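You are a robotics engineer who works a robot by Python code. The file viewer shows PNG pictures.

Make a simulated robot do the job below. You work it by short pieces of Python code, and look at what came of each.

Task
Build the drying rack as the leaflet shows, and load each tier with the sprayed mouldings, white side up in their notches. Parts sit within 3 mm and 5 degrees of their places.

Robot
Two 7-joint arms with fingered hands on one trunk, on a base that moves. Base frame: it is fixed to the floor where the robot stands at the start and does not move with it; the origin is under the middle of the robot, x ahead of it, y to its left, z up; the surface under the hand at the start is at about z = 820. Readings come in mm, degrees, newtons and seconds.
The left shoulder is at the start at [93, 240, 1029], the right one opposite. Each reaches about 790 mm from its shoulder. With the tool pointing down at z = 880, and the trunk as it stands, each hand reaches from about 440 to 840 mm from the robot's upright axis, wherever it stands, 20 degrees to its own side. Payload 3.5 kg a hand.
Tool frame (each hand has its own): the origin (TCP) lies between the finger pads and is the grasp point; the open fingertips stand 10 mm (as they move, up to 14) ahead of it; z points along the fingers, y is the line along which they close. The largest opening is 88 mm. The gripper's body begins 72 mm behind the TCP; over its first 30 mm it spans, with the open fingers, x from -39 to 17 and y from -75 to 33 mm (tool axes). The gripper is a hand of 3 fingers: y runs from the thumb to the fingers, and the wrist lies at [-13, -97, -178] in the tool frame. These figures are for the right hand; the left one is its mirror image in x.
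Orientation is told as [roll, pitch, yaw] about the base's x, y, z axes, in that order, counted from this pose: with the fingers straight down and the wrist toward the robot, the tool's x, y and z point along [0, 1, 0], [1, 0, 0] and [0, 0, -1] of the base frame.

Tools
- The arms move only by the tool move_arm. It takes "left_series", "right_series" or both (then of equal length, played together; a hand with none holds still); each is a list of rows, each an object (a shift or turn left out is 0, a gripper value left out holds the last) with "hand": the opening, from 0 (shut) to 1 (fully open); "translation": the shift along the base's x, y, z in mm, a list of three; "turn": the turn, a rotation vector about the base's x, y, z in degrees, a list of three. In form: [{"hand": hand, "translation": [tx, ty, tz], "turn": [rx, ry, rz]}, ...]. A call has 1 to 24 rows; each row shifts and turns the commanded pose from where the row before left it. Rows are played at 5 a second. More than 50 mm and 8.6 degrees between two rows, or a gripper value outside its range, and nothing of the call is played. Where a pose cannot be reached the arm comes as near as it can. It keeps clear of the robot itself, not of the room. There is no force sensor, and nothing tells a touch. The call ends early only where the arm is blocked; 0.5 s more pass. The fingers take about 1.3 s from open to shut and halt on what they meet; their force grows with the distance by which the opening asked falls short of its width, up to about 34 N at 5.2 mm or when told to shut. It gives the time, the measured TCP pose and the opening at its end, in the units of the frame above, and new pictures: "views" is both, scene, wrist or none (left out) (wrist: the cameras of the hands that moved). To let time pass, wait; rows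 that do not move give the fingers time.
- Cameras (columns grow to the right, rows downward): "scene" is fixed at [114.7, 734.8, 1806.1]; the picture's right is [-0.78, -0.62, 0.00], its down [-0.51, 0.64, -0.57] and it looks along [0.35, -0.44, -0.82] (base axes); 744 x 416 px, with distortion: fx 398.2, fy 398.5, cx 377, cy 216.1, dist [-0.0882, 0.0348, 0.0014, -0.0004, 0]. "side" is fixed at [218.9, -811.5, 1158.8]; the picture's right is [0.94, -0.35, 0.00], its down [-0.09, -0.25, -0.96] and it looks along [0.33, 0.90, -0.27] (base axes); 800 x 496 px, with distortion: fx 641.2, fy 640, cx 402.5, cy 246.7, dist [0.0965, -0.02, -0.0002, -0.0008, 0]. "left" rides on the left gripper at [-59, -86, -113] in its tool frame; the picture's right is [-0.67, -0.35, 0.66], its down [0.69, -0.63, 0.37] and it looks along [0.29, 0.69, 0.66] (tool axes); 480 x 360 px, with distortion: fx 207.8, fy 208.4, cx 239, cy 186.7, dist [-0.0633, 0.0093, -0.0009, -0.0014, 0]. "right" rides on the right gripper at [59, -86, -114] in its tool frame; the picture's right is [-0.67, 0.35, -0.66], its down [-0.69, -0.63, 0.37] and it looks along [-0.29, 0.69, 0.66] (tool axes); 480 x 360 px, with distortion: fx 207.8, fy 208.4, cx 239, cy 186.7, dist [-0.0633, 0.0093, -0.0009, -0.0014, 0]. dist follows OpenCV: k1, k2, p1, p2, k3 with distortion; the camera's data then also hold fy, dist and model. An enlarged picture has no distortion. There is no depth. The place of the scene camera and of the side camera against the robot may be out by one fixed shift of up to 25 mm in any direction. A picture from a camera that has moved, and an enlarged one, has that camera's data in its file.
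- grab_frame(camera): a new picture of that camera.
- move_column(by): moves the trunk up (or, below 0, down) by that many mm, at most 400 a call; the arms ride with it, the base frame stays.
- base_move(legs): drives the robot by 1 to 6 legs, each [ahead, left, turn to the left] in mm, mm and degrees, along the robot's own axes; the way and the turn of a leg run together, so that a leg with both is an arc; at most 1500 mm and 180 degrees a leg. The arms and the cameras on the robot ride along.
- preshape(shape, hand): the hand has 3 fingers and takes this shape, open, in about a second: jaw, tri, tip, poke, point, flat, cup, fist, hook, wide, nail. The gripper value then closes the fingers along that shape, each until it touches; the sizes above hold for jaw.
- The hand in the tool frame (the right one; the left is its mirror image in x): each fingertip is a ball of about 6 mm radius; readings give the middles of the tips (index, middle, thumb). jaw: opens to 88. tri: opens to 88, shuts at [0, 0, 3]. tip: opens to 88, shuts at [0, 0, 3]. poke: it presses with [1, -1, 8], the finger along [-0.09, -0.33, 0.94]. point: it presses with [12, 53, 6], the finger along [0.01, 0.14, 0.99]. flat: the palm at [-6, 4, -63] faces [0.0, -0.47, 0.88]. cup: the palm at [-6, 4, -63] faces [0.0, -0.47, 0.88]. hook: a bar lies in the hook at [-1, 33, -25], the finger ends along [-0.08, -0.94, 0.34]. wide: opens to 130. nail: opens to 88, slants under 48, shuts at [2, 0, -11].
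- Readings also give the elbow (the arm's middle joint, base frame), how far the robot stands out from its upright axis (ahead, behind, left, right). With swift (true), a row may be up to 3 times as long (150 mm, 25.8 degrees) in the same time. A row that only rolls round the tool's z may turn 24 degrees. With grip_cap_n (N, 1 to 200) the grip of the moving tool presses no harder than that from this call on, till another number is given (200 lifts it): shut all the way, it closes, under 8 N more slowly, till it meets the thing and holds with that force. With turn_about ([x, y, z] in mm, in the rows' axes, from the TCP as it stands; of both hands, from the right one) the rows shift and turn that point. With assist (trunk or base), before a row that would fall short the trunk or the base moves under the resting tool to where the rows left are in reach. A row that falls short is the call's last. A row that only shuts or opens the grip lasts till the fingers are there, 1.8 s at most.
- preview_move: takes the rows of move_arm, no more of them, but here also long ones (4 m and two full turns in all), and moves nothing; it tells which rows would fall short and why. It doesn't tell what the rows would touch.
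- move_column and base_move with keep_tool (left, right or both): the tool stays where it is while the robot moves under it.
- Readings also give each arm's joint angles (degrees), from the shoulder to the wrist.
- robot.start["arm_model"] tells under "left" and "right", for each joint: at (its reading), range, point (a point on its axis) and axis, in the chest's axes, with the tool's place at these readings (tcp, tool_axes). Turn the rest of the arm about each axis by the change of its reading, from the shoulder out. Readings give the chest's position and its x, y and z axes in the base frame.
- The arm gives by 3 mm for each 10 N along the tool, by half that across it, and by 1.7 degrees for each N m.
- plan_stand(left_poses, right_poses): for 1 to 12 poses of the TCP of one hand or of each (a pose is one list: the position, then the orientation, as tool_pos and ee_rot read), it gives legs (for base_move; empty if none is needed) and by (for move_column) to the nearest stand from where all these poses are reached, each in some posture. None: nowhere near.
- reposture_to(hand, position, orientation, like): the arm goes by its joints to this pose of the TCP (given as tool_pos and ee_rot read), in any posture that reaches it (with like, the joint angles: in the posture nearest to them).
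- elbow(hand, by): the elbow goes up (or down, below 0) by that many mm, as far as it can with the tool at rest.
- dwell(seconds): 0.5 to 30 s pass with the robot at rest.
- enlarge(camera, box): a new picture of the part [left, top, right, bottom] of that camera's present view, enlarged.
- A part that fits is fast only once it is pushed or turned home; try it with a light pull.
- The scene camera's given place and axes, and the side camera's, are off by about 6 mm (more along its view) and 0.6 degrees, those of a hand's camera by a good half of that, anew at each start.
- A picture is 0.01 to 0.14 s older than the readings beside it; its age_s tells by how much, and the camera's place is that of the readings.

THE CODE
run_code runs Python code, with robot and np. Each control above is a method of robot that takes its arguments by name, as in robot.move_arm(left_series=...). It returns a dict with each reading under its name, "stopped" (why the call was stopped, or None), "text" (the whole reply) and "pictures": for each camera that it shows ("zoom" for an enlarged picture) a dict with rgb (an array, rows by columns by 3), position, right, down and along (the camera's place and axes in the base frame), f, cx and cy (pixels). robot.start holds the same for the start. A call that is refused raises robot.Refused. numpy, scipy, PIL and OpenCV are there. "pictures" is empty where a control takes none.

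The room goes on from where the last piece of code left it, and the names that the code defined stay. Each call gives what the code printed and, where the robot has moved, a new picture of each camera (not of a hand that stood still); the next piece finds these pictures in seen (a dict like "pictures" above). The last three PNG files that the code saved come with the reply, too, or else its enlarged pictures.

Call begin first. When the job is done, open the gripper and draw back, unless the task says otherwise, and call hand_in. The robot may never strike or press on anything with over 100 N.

Request:
begin()

```text
The code runs in /workdir/runs/start0.
time_s: 0.0
left_tool_pos: [371.4, 343.7, 1112.6]
left_ee_rot: [-0.2, 0.1, -0.1]
left_gripper_width: 88.0
left_shape: jaw
left_fingertips: [[-4.8, 49.5, 2.2], [8.6, 50.1, 2.9], [-0.2, -50.3, 1.3]]
left_joint angles: [-0.3, 102.3, 70.8, 121.7, 148.4, -124.2, 87.3]
left_elbow: [128.1, 528.7, 1114.0]
right_tool_pos: [404.8, 0.6, 1155.3]
right_ee_rot: [0.0, 0.2, -0.1]
right_gripper_width: 87.5
right_shape: jaw
right_fingertips: [[4.8, 48.8, 1.8], [-9.0, 49.8, 3.2], [0.8, -50.7, 1.3]]
right_joint angles: [155.8, 51.8, -80.4, 106.5, -110.9, 113.2, -128.8]
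right_elbow: [289.7, -302.0, 1295.6]
trunk travel left (down, up): [-125.0, 330.0]
robot x, y, heading: [1.4, -0.9, 0.1]
stands out: [469.0, 238.0, 599.0, 349.0]
chest position: [57.7, 0.8, 1039.6]
chest axes: [[0.9587, -0.0004, -0.2844], [0.0, 1.0, -0.0013], [0.2844, 0.0012, 0.9587]]
at 0 s; pictures: scene, right, left, side
```

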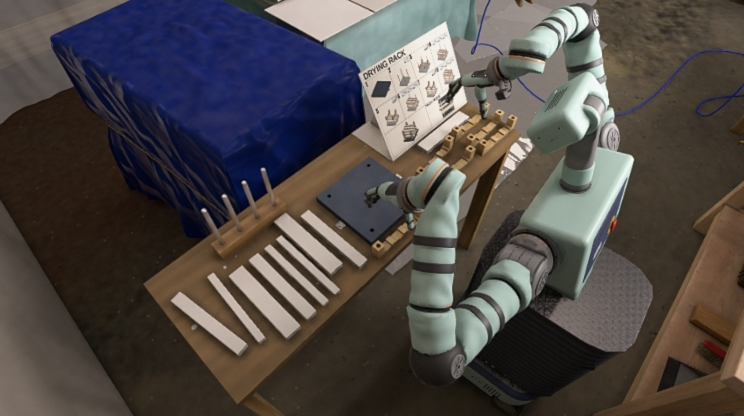

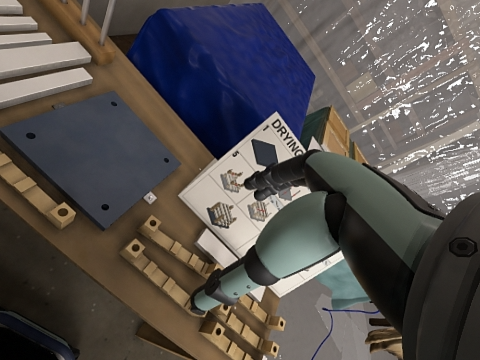

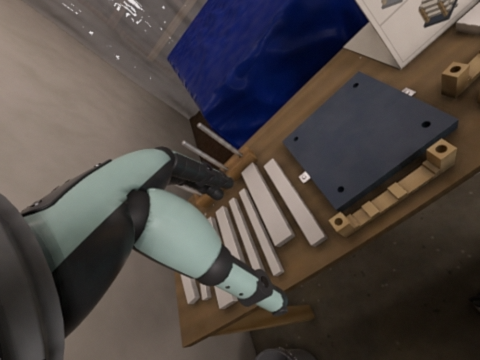

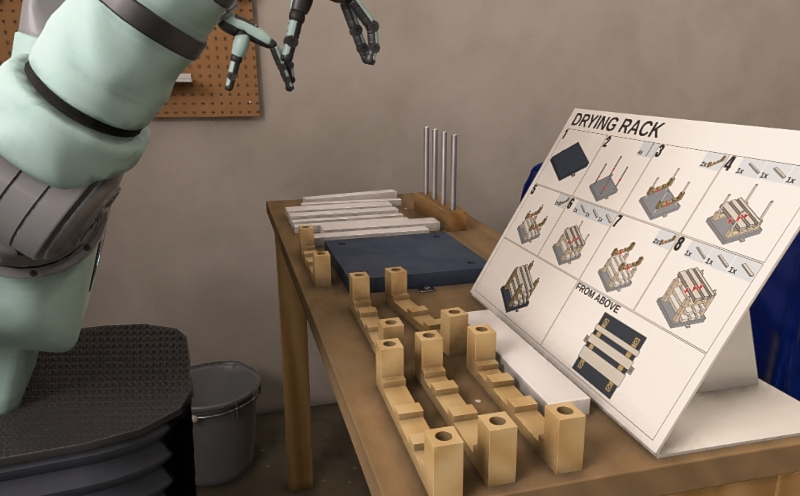

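```python
from PIL import Image
import cv2
print(robot.start.keys())
print(robot.start['arm_model'])
def save(p,name): Image.fromarray(p['rgb']).save(name)
r=robot.enlarge(camera='side',box=[480,90,800,330]); p=r['pictures']['zoom']; print(p['rgb'].shape,{k:v for k,v in p.items() if k!='rgb'}); save(p,'a.png')
r=robot.enlarge(camera='side',box=[470,240,730,460]); save(r['pictures']['zoom'],'b.png')
r=robot.enlarge(camera='scene',box=[345,10,485,170]); save(r['pictures']['zoom'],'c.png')
```

```text
dict_keys(['stopped', 'text', 'time_s', 'left_tool_pos', 'left_ee_rot', 'left_gripper_width', 'left_shape', 'left_fingertips', 'left_joint angles', 'left_elbow', 'right_tool_pos', 'right_ee_rot', 'right_gripper_width', 'right_shape', 'right_fingertips', 'right_joint angles', 'right_elbow', 'trunk travel left (down, up)', 'robot x, y, heading', 'stands out', 'chest position', 'chest axes', 'pictures', 'arm_model'])
{'left': {'at': [-0.34, 102.28, 70.81, 121.66, 148.36, -124.21, 87.28], 'range': [[-66.0, 170.0], [-23.0, 147.0], [-147.0, 147.0], [2.0, 144.0], [-164.0, 164.0], [-164.0, 164.0], [-172.0, 172.0]], 'point': [[36.5, 171.7, 0.7], [36.3, 239.1, 0.8], [36.2, 327.3, 20.1], [45.4, 527.4, 91.9], [76.3, 485.8, 172.6], [131.3, 352.8, 303.3], [175.6, 352.9, 270.6]], 'axis': [[0.0013, -0.955, -0.2967], [1.0, 0.0021, -0.0026], [0.0015, -0.9768, -0.214], [0.9434, 0.0724, -0.3236], [-0.283, 0.6842, -0.6722], [-0.9155, -0.0408, -0.4002], [-0.8054, -0.0013, 0.5928]], 'slides': [False, False, False, False, False, False, False], 'tcp': [275.1, 340.4, 160.6], 'tool_axes': [[-0.0004, 1.0, 0.0017], [0.9581, -0.0001, 0.2864], [0.2864, 0.0017, -0.9581]]}, 'right': {'at': [155.76, 51.83, -80.4, 106.46, -110.88, 113.24, -128.81], 'range': [[-66.0, 170.0], [-23.0, 147.0], [-147.0, 147.0], [2.0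, 144.0], [-164.0, 164.0], [-164.0, 164.0], [-172.0, 172.0]], 'point': [[36.6, -174.3, 0.3], [44.7, -230.5, 36.6], [75.0, -259.6, 116.6], [147.8, -300.3, 312.3], [155.8, -210.1, 344.1], [151.6, -16.0, 354.1], [195.9, -15.9, 321.5]], 'axis': [[-0.0006, -0.9557, 0.2943], [0.9131, -0.1205, -0.3896], [0.3352, -0.3223, 0.8853], [-0.939, -0.0377, 0.3418], [-0.0213, 0.9985, 0.0515], [0.0015, 0.5442, -0.8389], [0.8049, 0.002, -0.5935]], 'slides': [False, False, False, False, False, False, False], 'tcp': [295.3, -2.9, 211.4], 'tool_axes': [[-0.0012, 1.0, 0.0018], [0.9583, 0.0006, 0.2857], [0.2856, 0.0021, -0.9583]]}}
(499, 800, 3) {'position': array([ 218.9, -811.5, 1158.8]), 'right': array([ 0.9378, -0.3471,  0.    ]), 'down': array([-0.0942, -0.2545, -0.9625]), 'along': array([ 0.3341,  0.9026, -0.2714]), 'f': 1338.8, 'cx': -28.3, 'cy': 325.3, 'age_s': 0.067}
at 0 s; pictures: a.png, b.png, c.png
```

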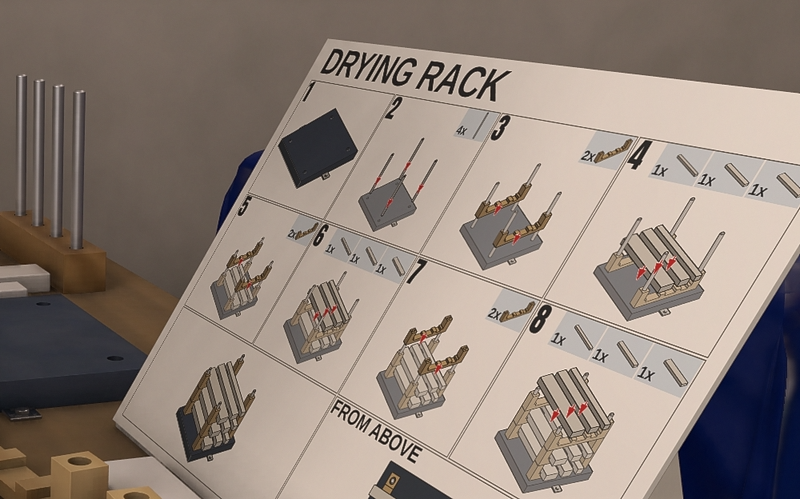

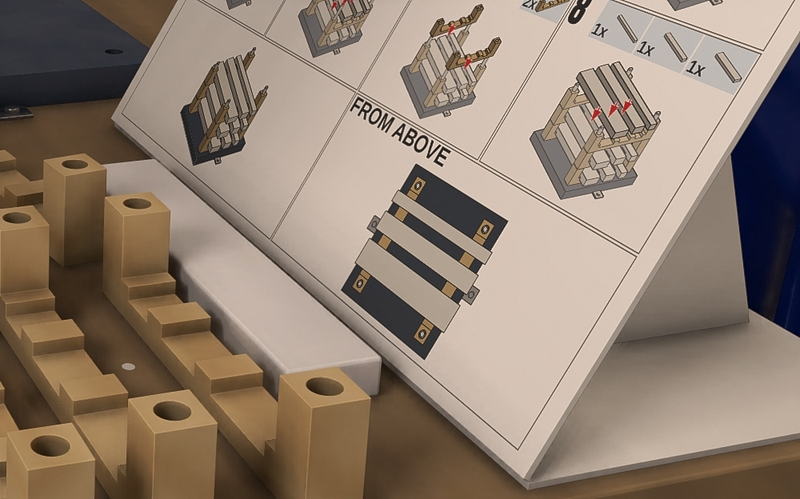

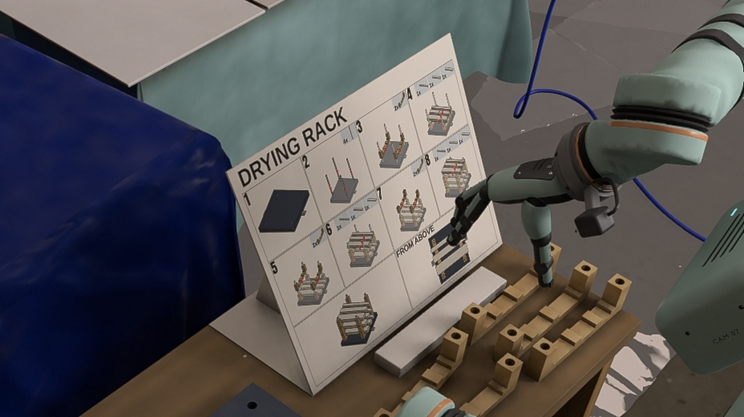

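```python
def zoom(cam,box,name=None):
    p=robot.enlarge(camera=cam,box=box)['pictures']['zoom']
    if name: save(p,name)
    return p
zoom('side',[555,275,675,405],'a.png')
zoom('side',[660,140,800,260],'b.png')
zoom('side',[635,135,735,235],'c.png')
```

```text
at 0 s; pictures: a.png, b.png, c.png
```

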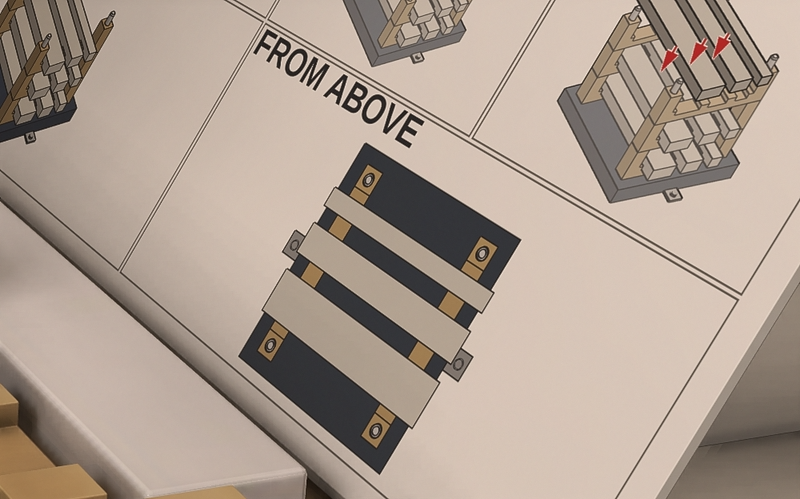

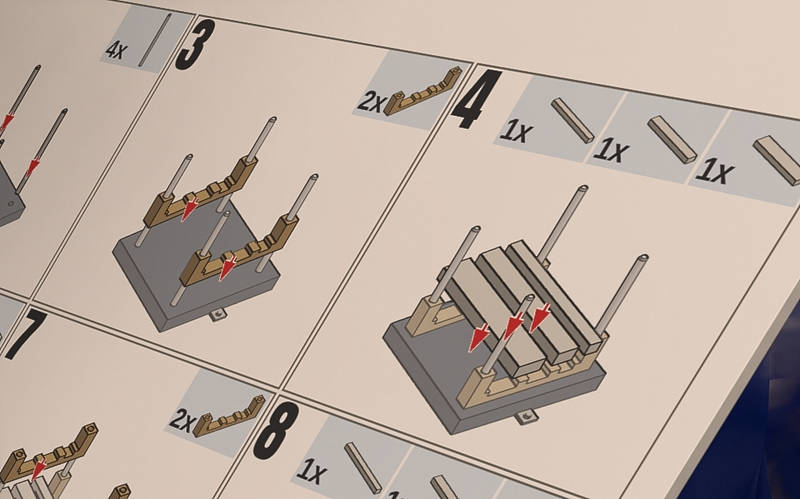

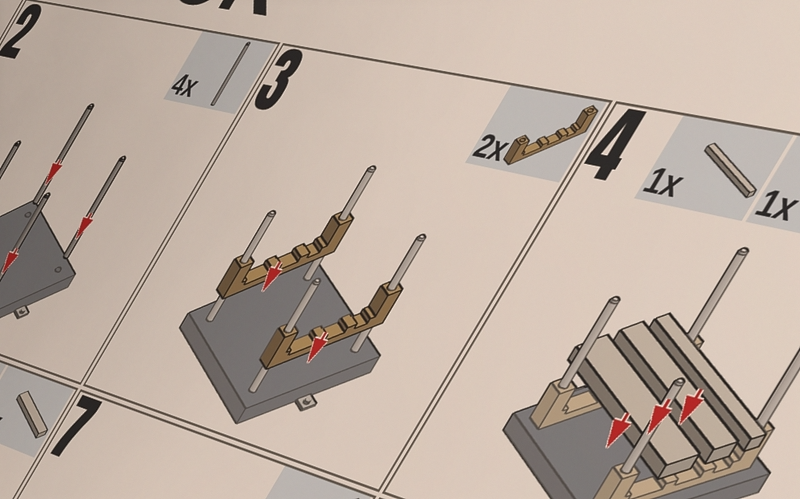

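```python
zoom('scene',[150,150,400,380],'a.png')
zoom('scene',[400,90,540,190],'b.png')
zoom('side',[290,240,610,496],'c.png')
```

```text
at 0 s; pictures: a.png, b.png, c.png
```

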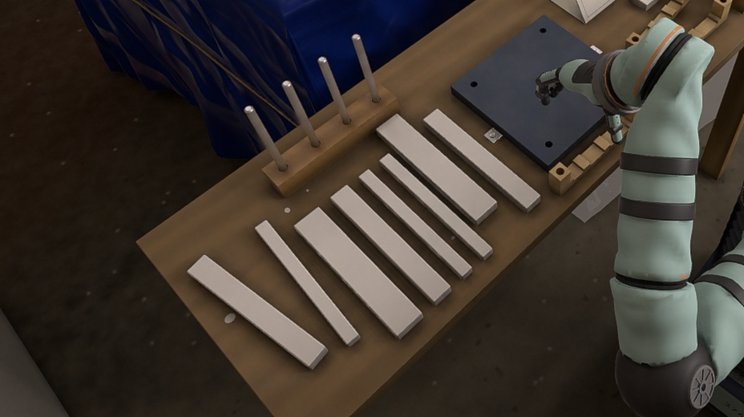

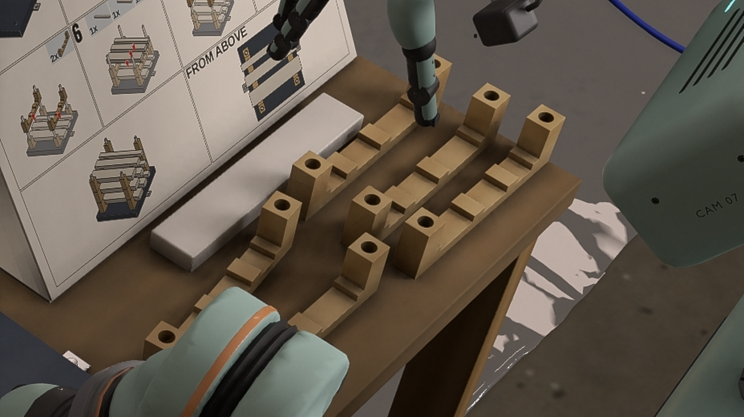

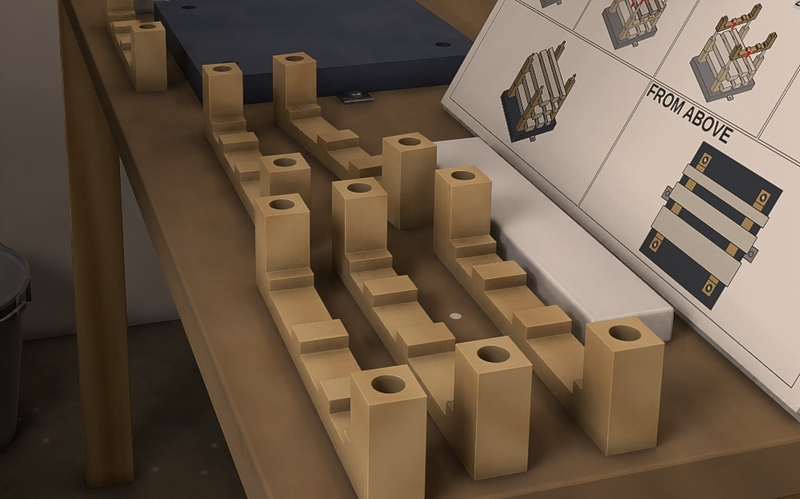

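```python
from scipy.spatial.transform import Rotation as Rot
np.set_printoptions(precision=1,suppress=True,linewidth=160)
for c,p in robot.start['pictures'].items(): print(c,{k:(np.round(v,4).tolist() if isinstance(v,np.ndarray) else v) for k,v in p.items() if k!='rgb'})
def KD(p):
    K=np.array([[p['f'],0,p['cx']],[0,p.get('fy',p['f']),p['cy']],[0,0,1.]])
    D=np.array(p.get('dist',[0,0,0,0,0]),float)
    return K,D
def Rc(p): return np.array([p['right'],p['down'],p['along']],float)
def proj(p,X):
    X=np.atleast_2d(np.array(X,float)); K,D=KD(p)
    Y=(X-np.array(p['position']))@Rc(p).T
    x=Y[:,0]/Y[:,2]; y=Y[:,1]/Y[:,2]; r2=x*x+y*y
    k=1+D[0]*r2+D[1]*r2**2+D[4]*r2**3
    xd=x*k+2*D[2]*x*y+D[3]*(r2+2*x*x); yd=y*k+D[2]*(r2+2*y*y)+2*D[3]*x*y
    o=np.c_[K[0,0]*xd+K[0,2],K[1,1]*yd+K[1,2]]
    o[Y[:,2]<=1]=-1e4
    return o
def ray(p,uv):
    K,D=KD(p); uv=np.atleast_2d(np.array(uv,float))
    n=cv2.undistortPointsIter(uv.reshape(-1,1,2),K,D,None,None,(cv2.TERM_CRITERIA_COUNT|cv2.TERM_CRITERIA_EPS,50,1e-9)).reshape(-1,2)
    d=np.c_[n,np.ones(len(n))]@Rc(p); return d/np.linalg.norm(d,axis=1)[:,None]
def onz(p,uv,z):
    d=ray(p,uv); o=np.array(p['position'],float)
    return o+d*((z-o[2])/d[:,2])[:,None]
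def tri(obs):
    A=np.zeros((3,3));b=np.zeros(3);L=[]
    for p,uv in obs:
        d=ray(p,uv)[0];o=np.array(p['position'],float);M=np.eye(3)-np.outer(d,d);A+=M;b+=M@o;L.append((M,o))
    X=np.linalg.solve(A,b); return X,[round(float(np.linalg.norm(M@(X-o))),1) for M,o in L]
def ortho(p,x0,x1,y0,y1,z,s=1.0,grid=50,name=None):
    # up = +x, left=+y
    xs=np.arange(x1,x0,-1/s); ys=np.arange(y1,y0,-1/s)
    Y,X=np.meshgrid(ys,xs)
    uv=proj(p,np.c_[X.ravel(),Y.ravel(),np.full(X.size,z)]).reshape(X.shape+(2,)).astype(np.float32)
    im=cv2.remap(p['rgb'],uv[...,0],uv[...,1],cv2.INTER_CUBIC).copy()
    if grid:
        ov=im.copy()
        for x in np.arange(np.ceil(x0/grid)*grid,x1,grid):
            r=int(round((x1-x)*s)); cv2.line(ov,(0,r),(im.shape[1],r),(0,255,0),1); cv2.putText(im,str(int(x)),(0,r-2),0,0.4,(255,255,0),1);cv2.putText(ov,str(int(x)),(0,r-2),0,0.4,(255,255,0),1)
        for y in np.arange(np.ceil(y0/grid)*grid,y1,grid):
            c=int(round((y1-y)*s)); cv2.line(ov,(c,0),(c,im.shape[0]),(0,255,0),1); cv2.putText(im,str(int(y)),(c+2,12),0,0.4,(255,255,0),1);cv2.putText(ov,str(int(y)),(c+2,12),0,0.4,(255,255,0),1)
        im=cv2.addWeighted(im,0.75,ov,0.25,0)
    if name: Image.fromarray(im).save(name)
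    return im
S0=robot.start['pictures']
ortho(S0['scene'],300,900,-500,900,820,1.0,50,'a.png');
```

```text
scene {'position': [114.7, 734.8, 1806.1], 'right': [-0.7815, -0.624, 0.0], 'down': [-0.5139, 0.6436, -0.5672], 'along': [0.3539, -0.4433, -0.8236], 'f': 398.2, 'cx': 377.0, 'cy': 216.1, 'fy': 398.5, 'dist': [-0.0882, 0.0348, 0.0014, -0.0004, 0.0], 'model': 'radial', 'age_s': 0.094}
right {'position': [317.9, 59.5, 1268.0], 'right': [0.3491, -0.6705, 0.6546], 'down': [-0.631, -0.6847, -0.3648], 'along': [0.6928, -0.2857, -0.6621], 'f': 207.8, 'cx': 239.0, 'cy': 186.7, 'fy': 208.4, 'dist': [-0.0633, 0.0093, -0.0009, -0.0014, 0.0], 'model': 'radial', 'age_s': 0.02}
left {'position': [284.3, 284.9, 1223.9], 'right': [-0.35, -0.6697, -0.6549], 'down': [-0.6299, 0.6858, -0.3647], 'along': [0.6933, 0.2848, -0.6618], 'f': 207.8, 'cx': 239.0, 'cy': 186.7, 'fy': 208.4, 'dist': [-0.0633, 0.0093, -0.0009, -0.0014, 0.0], 'model': 'radial', 'age_s': 0.035}
side {'position': [218.9, -811.5, 1158.8], 'right': [0.9378, -0.3471, 0.0], 'down': [-0.0942, -0.2545, -0.9625], 'along': [0.3341, 0.9026, -0.2714], 'f': 641.2, 'cx': 402.5, 'cy': 246.7, 'fy': 640.0, 'dist': [0.0965, -0.02, -0.0002, -0.0008, 0.0], 'model': 'radial', 'age_s': 0.067}
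at 0 s; pictures: a.png
```

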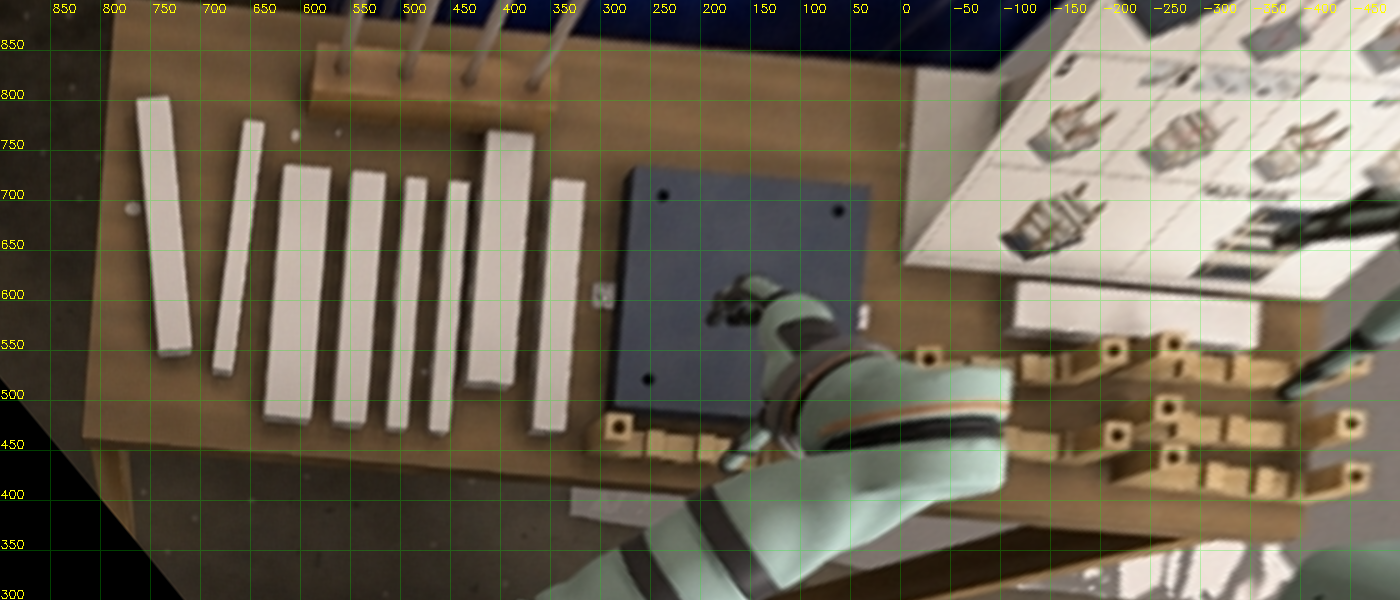

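```python
R0=np.array([[0,1,0],[1,0,0],[0,0,-1.]]).T
def RfromE(e): return Rot.from_euler('xyz',e,degrees=True).as_matrix()@R0
def EfromR(R): return Rot.from_matrix(R@R0.T).as_euler('xyz',degrees=True)
ST=dict(robot.start)
def upd(r):
    global ST
    ST.update({k:v for k,v in r.items() if k!='pictures'}); 
    if r.get('stopped'): print('STOPPED:',r['stopped'])
    return r
def pose(h): return np.array(ST[h+'_tool_pos'],float),RfromE(ST[h+'_ee_rot'])
def rows_to(p0,Ra,p1,Rb,step=40,astep=7,hand=None,nmin=1):
    d=np.array(p1,float)-p0; rv=Rot.from_matrix(Rb@Ra.T).as_rotvec(degrees=True)
    n=int(max(nmin,np.ceil(np.linalg.norm(d)/step),np.ceil(np.linalg.norm(rv)/astep)))
    rows=[{'translation':(d/n).tolist(),'turn':(rv/n).tolist()} for i in range(n)]
    if hand is not None:
        for r in rows: r['hand']=hand
    return rows
def prev(h,p1,e1):
    p0,Ra=pose(h); rv=Rot.from_matrix(RfromE(e1)@Ra.T).as_rotvec(degrees=True)
    r=robot.preview_move(**{h+'_series':[{'translation':(np.array(p1)-p0).tolist(),'turn':rv.tolist()}]})
    return r
r=prev('left',[825,560,1000],[0,0,25]); print(r.keys()); print(r['text'])
for P in ([[825,560,1000,0,0,25]],[[825,370,1000,0,0,15]],[[825,560,1060,0,0,25]],[[670,740,830,0,0,90]],[[600,340,830,0,0,90]],[[600,340,830,0,0,-90]],[[690,60,1000,0,0,0]],[[650,155,860,0,0,0]]):
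    r=robot.plan_stand(left_poses=P); print(P,r['text'])
for P in ([[430,-330,830,0,0,0]],[[540,-100,830,0,0,0]],[[450,190,830,0,0,0]],[[600,65,850,0,0,90]],[[600,245,850,0,0,90]],[[600,245,1050,0,0,90]],[[600,65,850,0,0,-90]]):
    r=robot.plan_stand(right_poses=P); print(P,r['text'])
```

```text
dict_keys(['stopped', 'text', 'left hand would fall short', 'left fingertips at the last pose, as now bent (base frame)', 'pictures'])
left hand would fall short: row 1 (row 1: the arm is stretched; short by 115.0 mm and 6.0 degrees; no clear posture reaches the last pose from here; it does with the base 200.0 mm ahead and 0.0 to the left; with assist the robot looks for a place from which the rows are in reach)
left fingertips at the last pose, as now bent (base frame): [[870.0, 575.0, 998.0], [865.0, 588.0, 997.0], [778.0, 537.0, 999.0]]
[[825, 560, 1000, 0, 0, 25]] legs: [[225.0, 150.0, 0.0]]
by: 0.0
[[825, 370, 1000, 0, 0, 15]] legs: [[225.0, 0.0, 0.0]]
by: 0.0
[[825, 560, 1060, 0, 0, 25]] legs: [[225.0, 225.0, 0.0]]
by: 0.0
[[670, 740, 830, 0, 0, 90]] legs: [[225.0, 75.0, 0.0]]
by: 0.0
[[600, 340, 830, 0, 0, 90]] legs: []
by: -100.0
[[600, 340, 830, 0, 0, -90]] legs: [[75.0, 75.0, 0.0]]
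by: 0.0
[[690, 60, 1000, 0, 0, 0]] legs: [[75.0, -75.0, 0.0]]
by: 0.0
[[650, 155, 860, 0, 0, 0]] legs: []
by: 0.0
[[430, -330, 830, 0, 0, 0]] legs: []
by: 0.0
[[540, -100, 830, 0, 0, 0]] legs: []
by: 0.0
[[450, 190, 830, 0, 0, 0]] legs: []
by: 0.0
[[600, 65, 850, 0, 0, 90]] legs: [[75.0, 0.0, 0.0]]
by: 0.0
[[600, 245, 850, 0, 0, 90]] legs: [[150.0, 75.0, 0.0]]
by: 0.0
[[600, 245, 1050, 0, 0, 90]] legs: [[150.0, 150.0, 0.0]]
by: 0.0
[[600, 65, 850, 0, 0, -90]] legs: [[150.0, 75.0, 0.0]]
by: 0.0
at 0 s; pictures: scene, side
```

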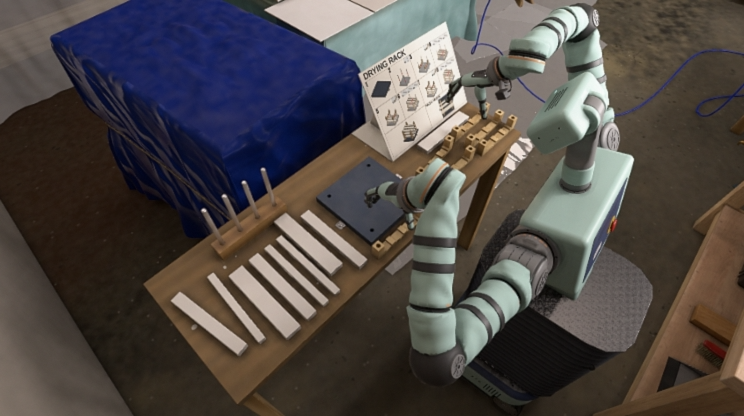

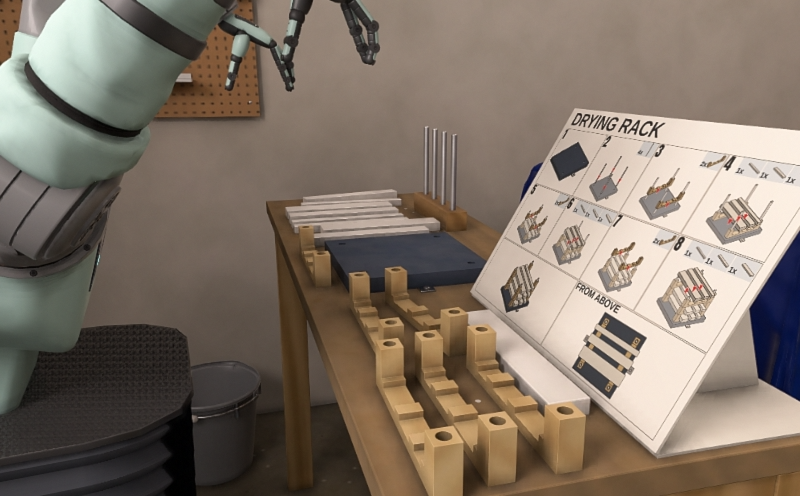

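```python
def play(h,rows,views='none',**kw):
    r=None
    for i in range(0,len(rows),24):
        r=upd(robot.move_arm(**{h+'_series':rows[i:i+24]},views=views if i+24>=len(rows) else 'none',**kw))
        if r.get('stopped'): break
    return r
def goto(h,p1,e1=None,step=40,astep=7,hand=None,check=True,nmin=1,verbose=True,**kw):
    p0,Ra=pose(h)
    Rb=Ra if e1 is None else (e1 if np.shape(e1)==(3,3) else RfromE(e1))
    rows=rows_to(p0,Ra,p1,Rb,step,astep,hand,nmin)
    if check:
        pr=rows if len(rows)<=24 else rows_to(p0,Ra,p1,Rb,1e4,1e3,hand,20)
        t=robot.preview_move(**{h+'_series':pr})
        w=t.get(h+' hand would fall short')
        if w and not str(w).lower().startswith('no'):
            raise RuntimeError('PREVIEW '+t['text'])
    r=play(h,rows,**kw)
    if verbose: print(h,'at',ST[h+'_tool_pos'],ST[h+'_ee_rot'],'w',ST[h+'_gripper_width'],'err',np.round(np.array(ST[h+'_tool_pos'])-p1,1))
    return r
def grab(cam):
    p=robot.grab_frame(camera=cam)['pictures'][cam]; return p
print(prev('left',[400,400,1100],[0,0,0])['text'])
print(robot.grab_frame(camera='left')['text'])
r=goto('left',[400,380,1050],[0,0,-10])
print(r['text'])
```

```text
every row is in reach
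left fingertips at the last pose, as now bent (base frame): [[447.0, 394.0, 1098.0], [448.0, 408.0, 1097.0], [348.0, 398.0, 1099.0]]
taken
left at [396.8, 379.7, 1050.1] [0.1, 0.1, -9.9] w 88.0 err [-3.2 -0.3  0.1]
time_s: 1.6
left_tool_pos: [396.8, 379.7, 1050.1]
left_ee_rot: [0.1, 0.1, -9.9]
left_gripper_width: 88.0
left_shape: jaw
left_fingertips: [[-4.8, 49.5, 2.2], [8.6, 50.1, 2.9], [-0.2, -50.3, 1.3]]
left_joint angles: [0.8, 91.2, 59.8, 122.2, 136.7, -113.4, 63.2]
left_elbow: [117.5, 542.5, 1055.9]
right_tool_pos: [404.8, 0.1, 1155.5]
right_ee_rot: [-0.1, 0.3, -0.1]
right_gripper_width: 87.6
right_shape: jaw
right_fingertips: [[4.8, 48.8, 1.8], [-9.0, 49.8, 3.2], [0.8, -50.7, 1.3]]
right_joint angles: [155.8, 51.9, -80.4, 106.4, -110.8, 113.3, -128.9]
right_elbow: [289.7, -302.0, 1295.6]
left joints allow a turn about the tool's z of: [50.0, -70.0]
trunk travel left (down, up): [-125.0, 330.0]
robot x, y, heading: [1.4, -0.9, 0.1]
stands out: [469.0, 238.0, 607.0, 349.0]
chest position: [57.6, 0.7, 1039.6]
chest axes: [[0.9587, -0.0004, -0.2843], [0.0, 1.0, -0.0013], [0.2843, 0.0012, 0.9587]]
at 2 s; pictures: scene, left, side
```

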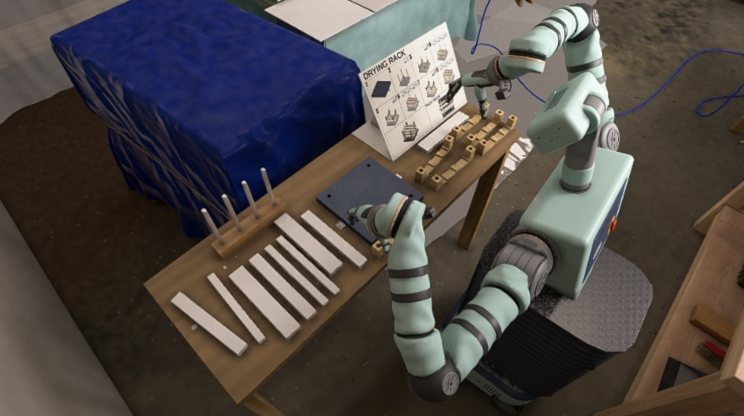

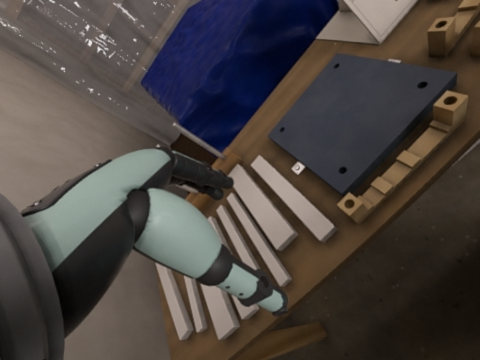

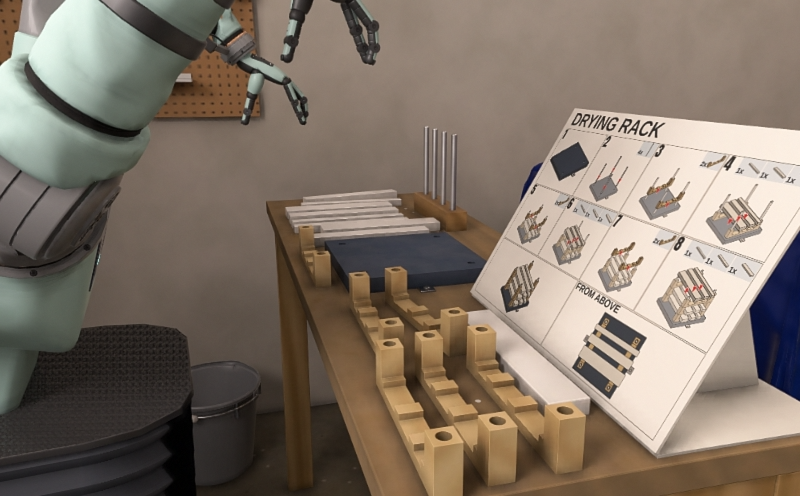

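```python
p=zoom('left',[320,140,400,200],'a.png'); print(p['rgb'].shape,{k:v for k,v in p.items() if k!='rgb'})
p=zoom('left',[320,80,480,230],'b.png')
p=zoom('side',[400,110,490,240],'c.png')
```

```text
(358, 480, 3) {'position': array([ 301.9,  336.3, 1163.2]), 'right': array([-0.5, -0.6, -0.7]), 'down': array([-0.5,  0.8, -0.4]), 'along': array([ 0.7,  0.2, -0.7]), 'f': 1155.4, 'cx': -455.8, 'cy': 275.0, 'age_s': 0.04}
at 2 s; pictures: a.png, b.png, c.png
```

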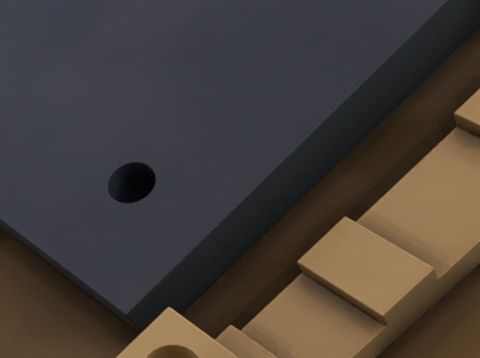

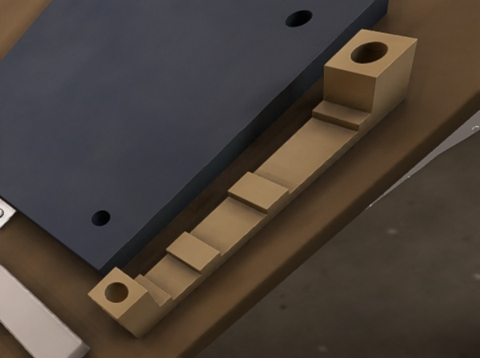

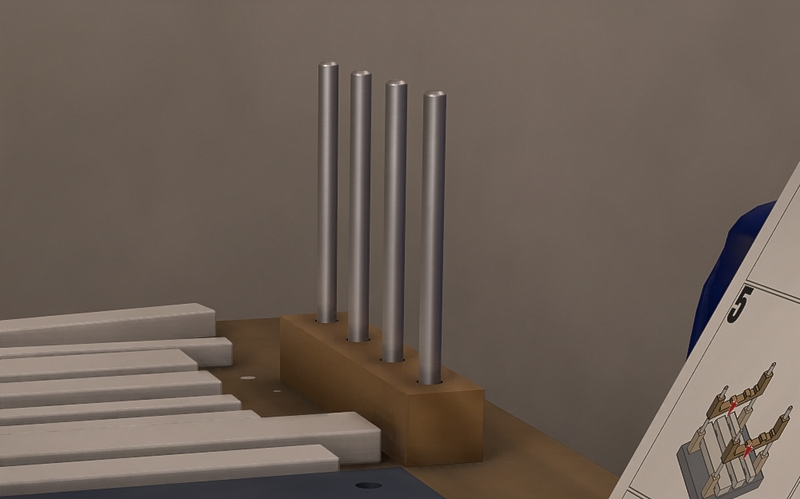

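```python
from scipy import ndimage as ndi
from scipy.optimize import least_squares
pl=grab('left'); pr=grab('right'); ps=grab('scene'); pd=grab('side')
print(tri([(pl,[342.5,170.5]),(pr,[31,136]),(ps,[350,226])][:2]))
print(tri([(pl,[422.5,85]),(pr,[107,200])]))
print(tri([(pl,[337,66]),(pr,[165,160]),(pd,[470,262])]))
print(tri([(pl,[281,130]),(pr,[114,102]),(ps,[331,196])]))
print(tri([(pl,[450,101]),(pr,[63,212])]))
print(tri([(pl,[351,203]),(ps,[378,246])]))
ortho(ps,350,650,-500,350,875,1.7,50,'a.png');
```

```text
(array([485.8, 266.6, 833.5]), [1.5, 1.5])
(array([473.6,  97.9, 843.5]), [5.7, 5.7])
(array([652.3,  79.3, 843.9]), [7.0, 8.8, 15.8])
(array([672.7, 252.3, 840. ]), [5.2, 7.4, 12.5])
(array([414. , 128.1, 861.6]), [0.4, 0.4])
(array([445.8, 303.2, 854.1]), [12.7, 12.7])
at 2 s; pictures: a.png
```

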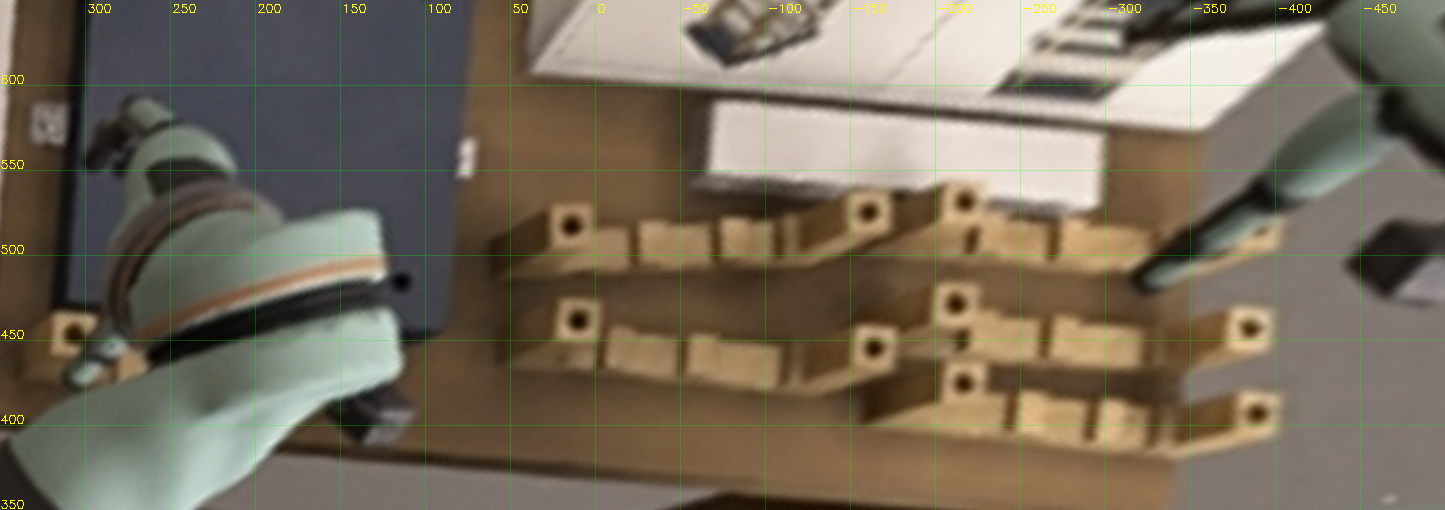

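```python
r=goto('right',[370,-40,1060],[0,0,0])
r=goto('left',[420,420,1050],[0,0,-10])
pl=grab('left'); pr=grab('right'); ps=grab('scene'); pd=grab('side')
ortho(pr,350,750,-450,350,865,1.7,50,'a.png');
ortho(pl,350,750,-150,650,840,1.7,50,'b.png');
```

```text
Traceback (most recent call last):
  File "code9", line 2, in <module>
    r=goto('right',[370,-40,1060],[0,0,0])
  File "code6", line 17, in goto
    raise RuntimeError('PREVIEW '+t['text'])
RuntimeError: PREVIEW right hand would fall short: row 2, 3 (row 2: the arm would meet the robot's body; short by 5.0 mm and 0.0 degrees; the last pose is in reach with the trunk moved by 50.0 mm; with assist the robot looks for a place from which the rows are in reach)
right fingertips at the last pose, as now bent (base frame): [[418.0, -36.0, 1059.0], [419.0, -50.0, 1058.0], [319.0, -41.0, 1060.0]]
at 2 s; pictures: scene, side
```

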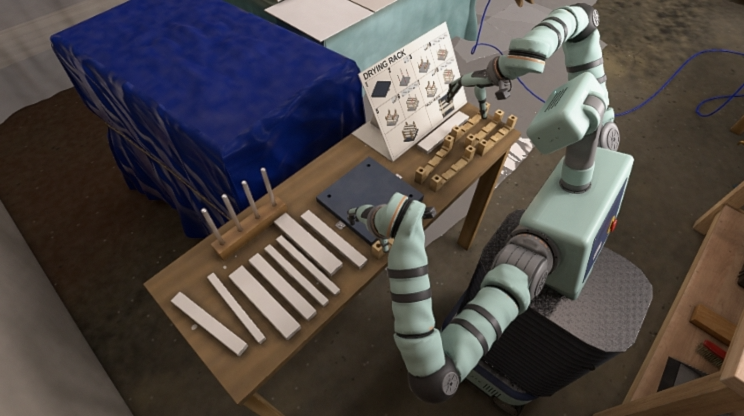

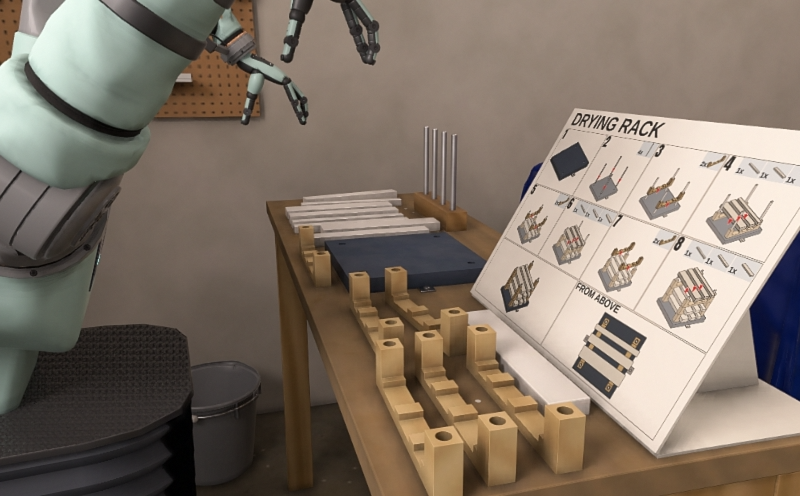

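```python
AM=robot.start['arm_model']
def chest(st=None):
    st=st or ST
    return np.array(st['chest position'],float),np.array(st['chest axes'],float).T
def rodr(a,t):
    K=np.array([[0,-a[2],a[1]],[a[2],0,-a[0]],[-a[1],a[0],0]]); return np.eye(3)+np.sin(t)*K+(1-np.cos(t))*K@K
AMn={h:dict(at=np.array(AM[h]['at']),pt=np.array(AM[h]['point']),ax=np.array(AM[h]['axis'])/np.linalg.norm(AM[h]['axis'],axis=1)[:,None],tcp=np.array(AM[h]['tcp']),R=Rot.from_matrix(np.array(AM[h]['tool_axes']).T).as_matrix(),rng=np.array(AM[h]['range'])) for h in('left','right')}
def fk(h,q,ch=None):
    m=AMn[h]; cp,cR=ch or chest()
    R=cR.copy(); t=cp.copy(); pts=[];axs=[]
    for i in range(7):
        pts.append(R@m['pt'][i]+t); axs.append(R@m['ax'][i])
        Ri=rodr(m['ax'][i],np.radians(q[i]-m['at'][i])); ti=m['pt'][i]-Ri@m['pt'][i]
        t=R@ti+t; R=R@Ri
    return R@m['tcp']+t,R@m['R'],np.array(pts),np.array(axs)
for h in('left','right'):
    p,R,pts,axs=fk(h,ST[h+'_joint angles']); print(p,EfromR(R),ST[h+'_tool_pos'],ST[h+'_ee_rot']); print(pts); print('tool frame',(pts-p)@R)
r=goto('right',[420,-40,1080],[0,0,0])
r=goto('left',[420,420,1050],[0,0,-10])
pl=grab('left'); pr=grab('right'); ps=grab('scene'); pd=grab('side')
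ortho(pr,350,750,-450,350,865,1.7,50,'a.png');
ortho(pl,350,750,-150,650,840,1.7,50,'b.png');
```

```text
[ 393.5  378.1 1054.9] [  0.1  -0.1 -10. ] [396.8, 379.7, 1050.1] [0.1, 0.1, -9.9]
[[  92.8  172.4 1029.7]
 [  93.   239.8 1029.6]
 [  93.9  330.1 1031.3]
 [ 116.6  540.2 1055.6]
 [ 182.9  514.1 1119.8]
 [ 299.7  407.2 1232.5]
 [ 332.4  401.5 1188.6]]
tool frame [[-254.7 -260.5   24.1]
 [-188.3 -272.    24.2]
 [ -99.2 -286.8   22.6]
 [ 111.8 -300.8   -1.3]
 [  97.6 -230.8  -65.3]
 [  12.7  -96.9 -177.9]
 [  12.7  -63.8 -133.9]]
[ 400.7   -2.4 1158.8] [ 0.1 -0.  -0. ] [404.8, 0.1, 1155.5] [-0.1, 0.3, -0.1]
[[  92.8 -173.6 1029.7]
 [ 110.8 -229.8 1062.3]
 [ 162.6 -258.9 1130.4]
 [ 287.8 -299.6 1297.5]
 [ 304.6 -209.5 1325.7]
 [ 303.7  -15.4 1336.6]
 [ 336.8  -15.3 1292.7]]
tool frame [[-171.4 -307.9  128.8]
 [-227.5 -289.8   96.1]
 [-256.5 -238.1   28. ]
 [-297.  -112.8 -139.1]
 [-206.8  -96.  -167.2]
 [ -12.7  -96.9 -177.8]
 [ -12.7  -63.8 -133.9]]
right at [418.8, -40.9, 1081.7] [0.1, -0.2, 0.0] w 87.6 err [-1.2 -0.9  1.7]
left at [421.1, 420.2, 1050.7] [0.0, 0.1, -10.0] w 88.0 err [1.1 0.2 0.7]
at 5 s; pictures: scene, right, left, side, a.png, b.png
```

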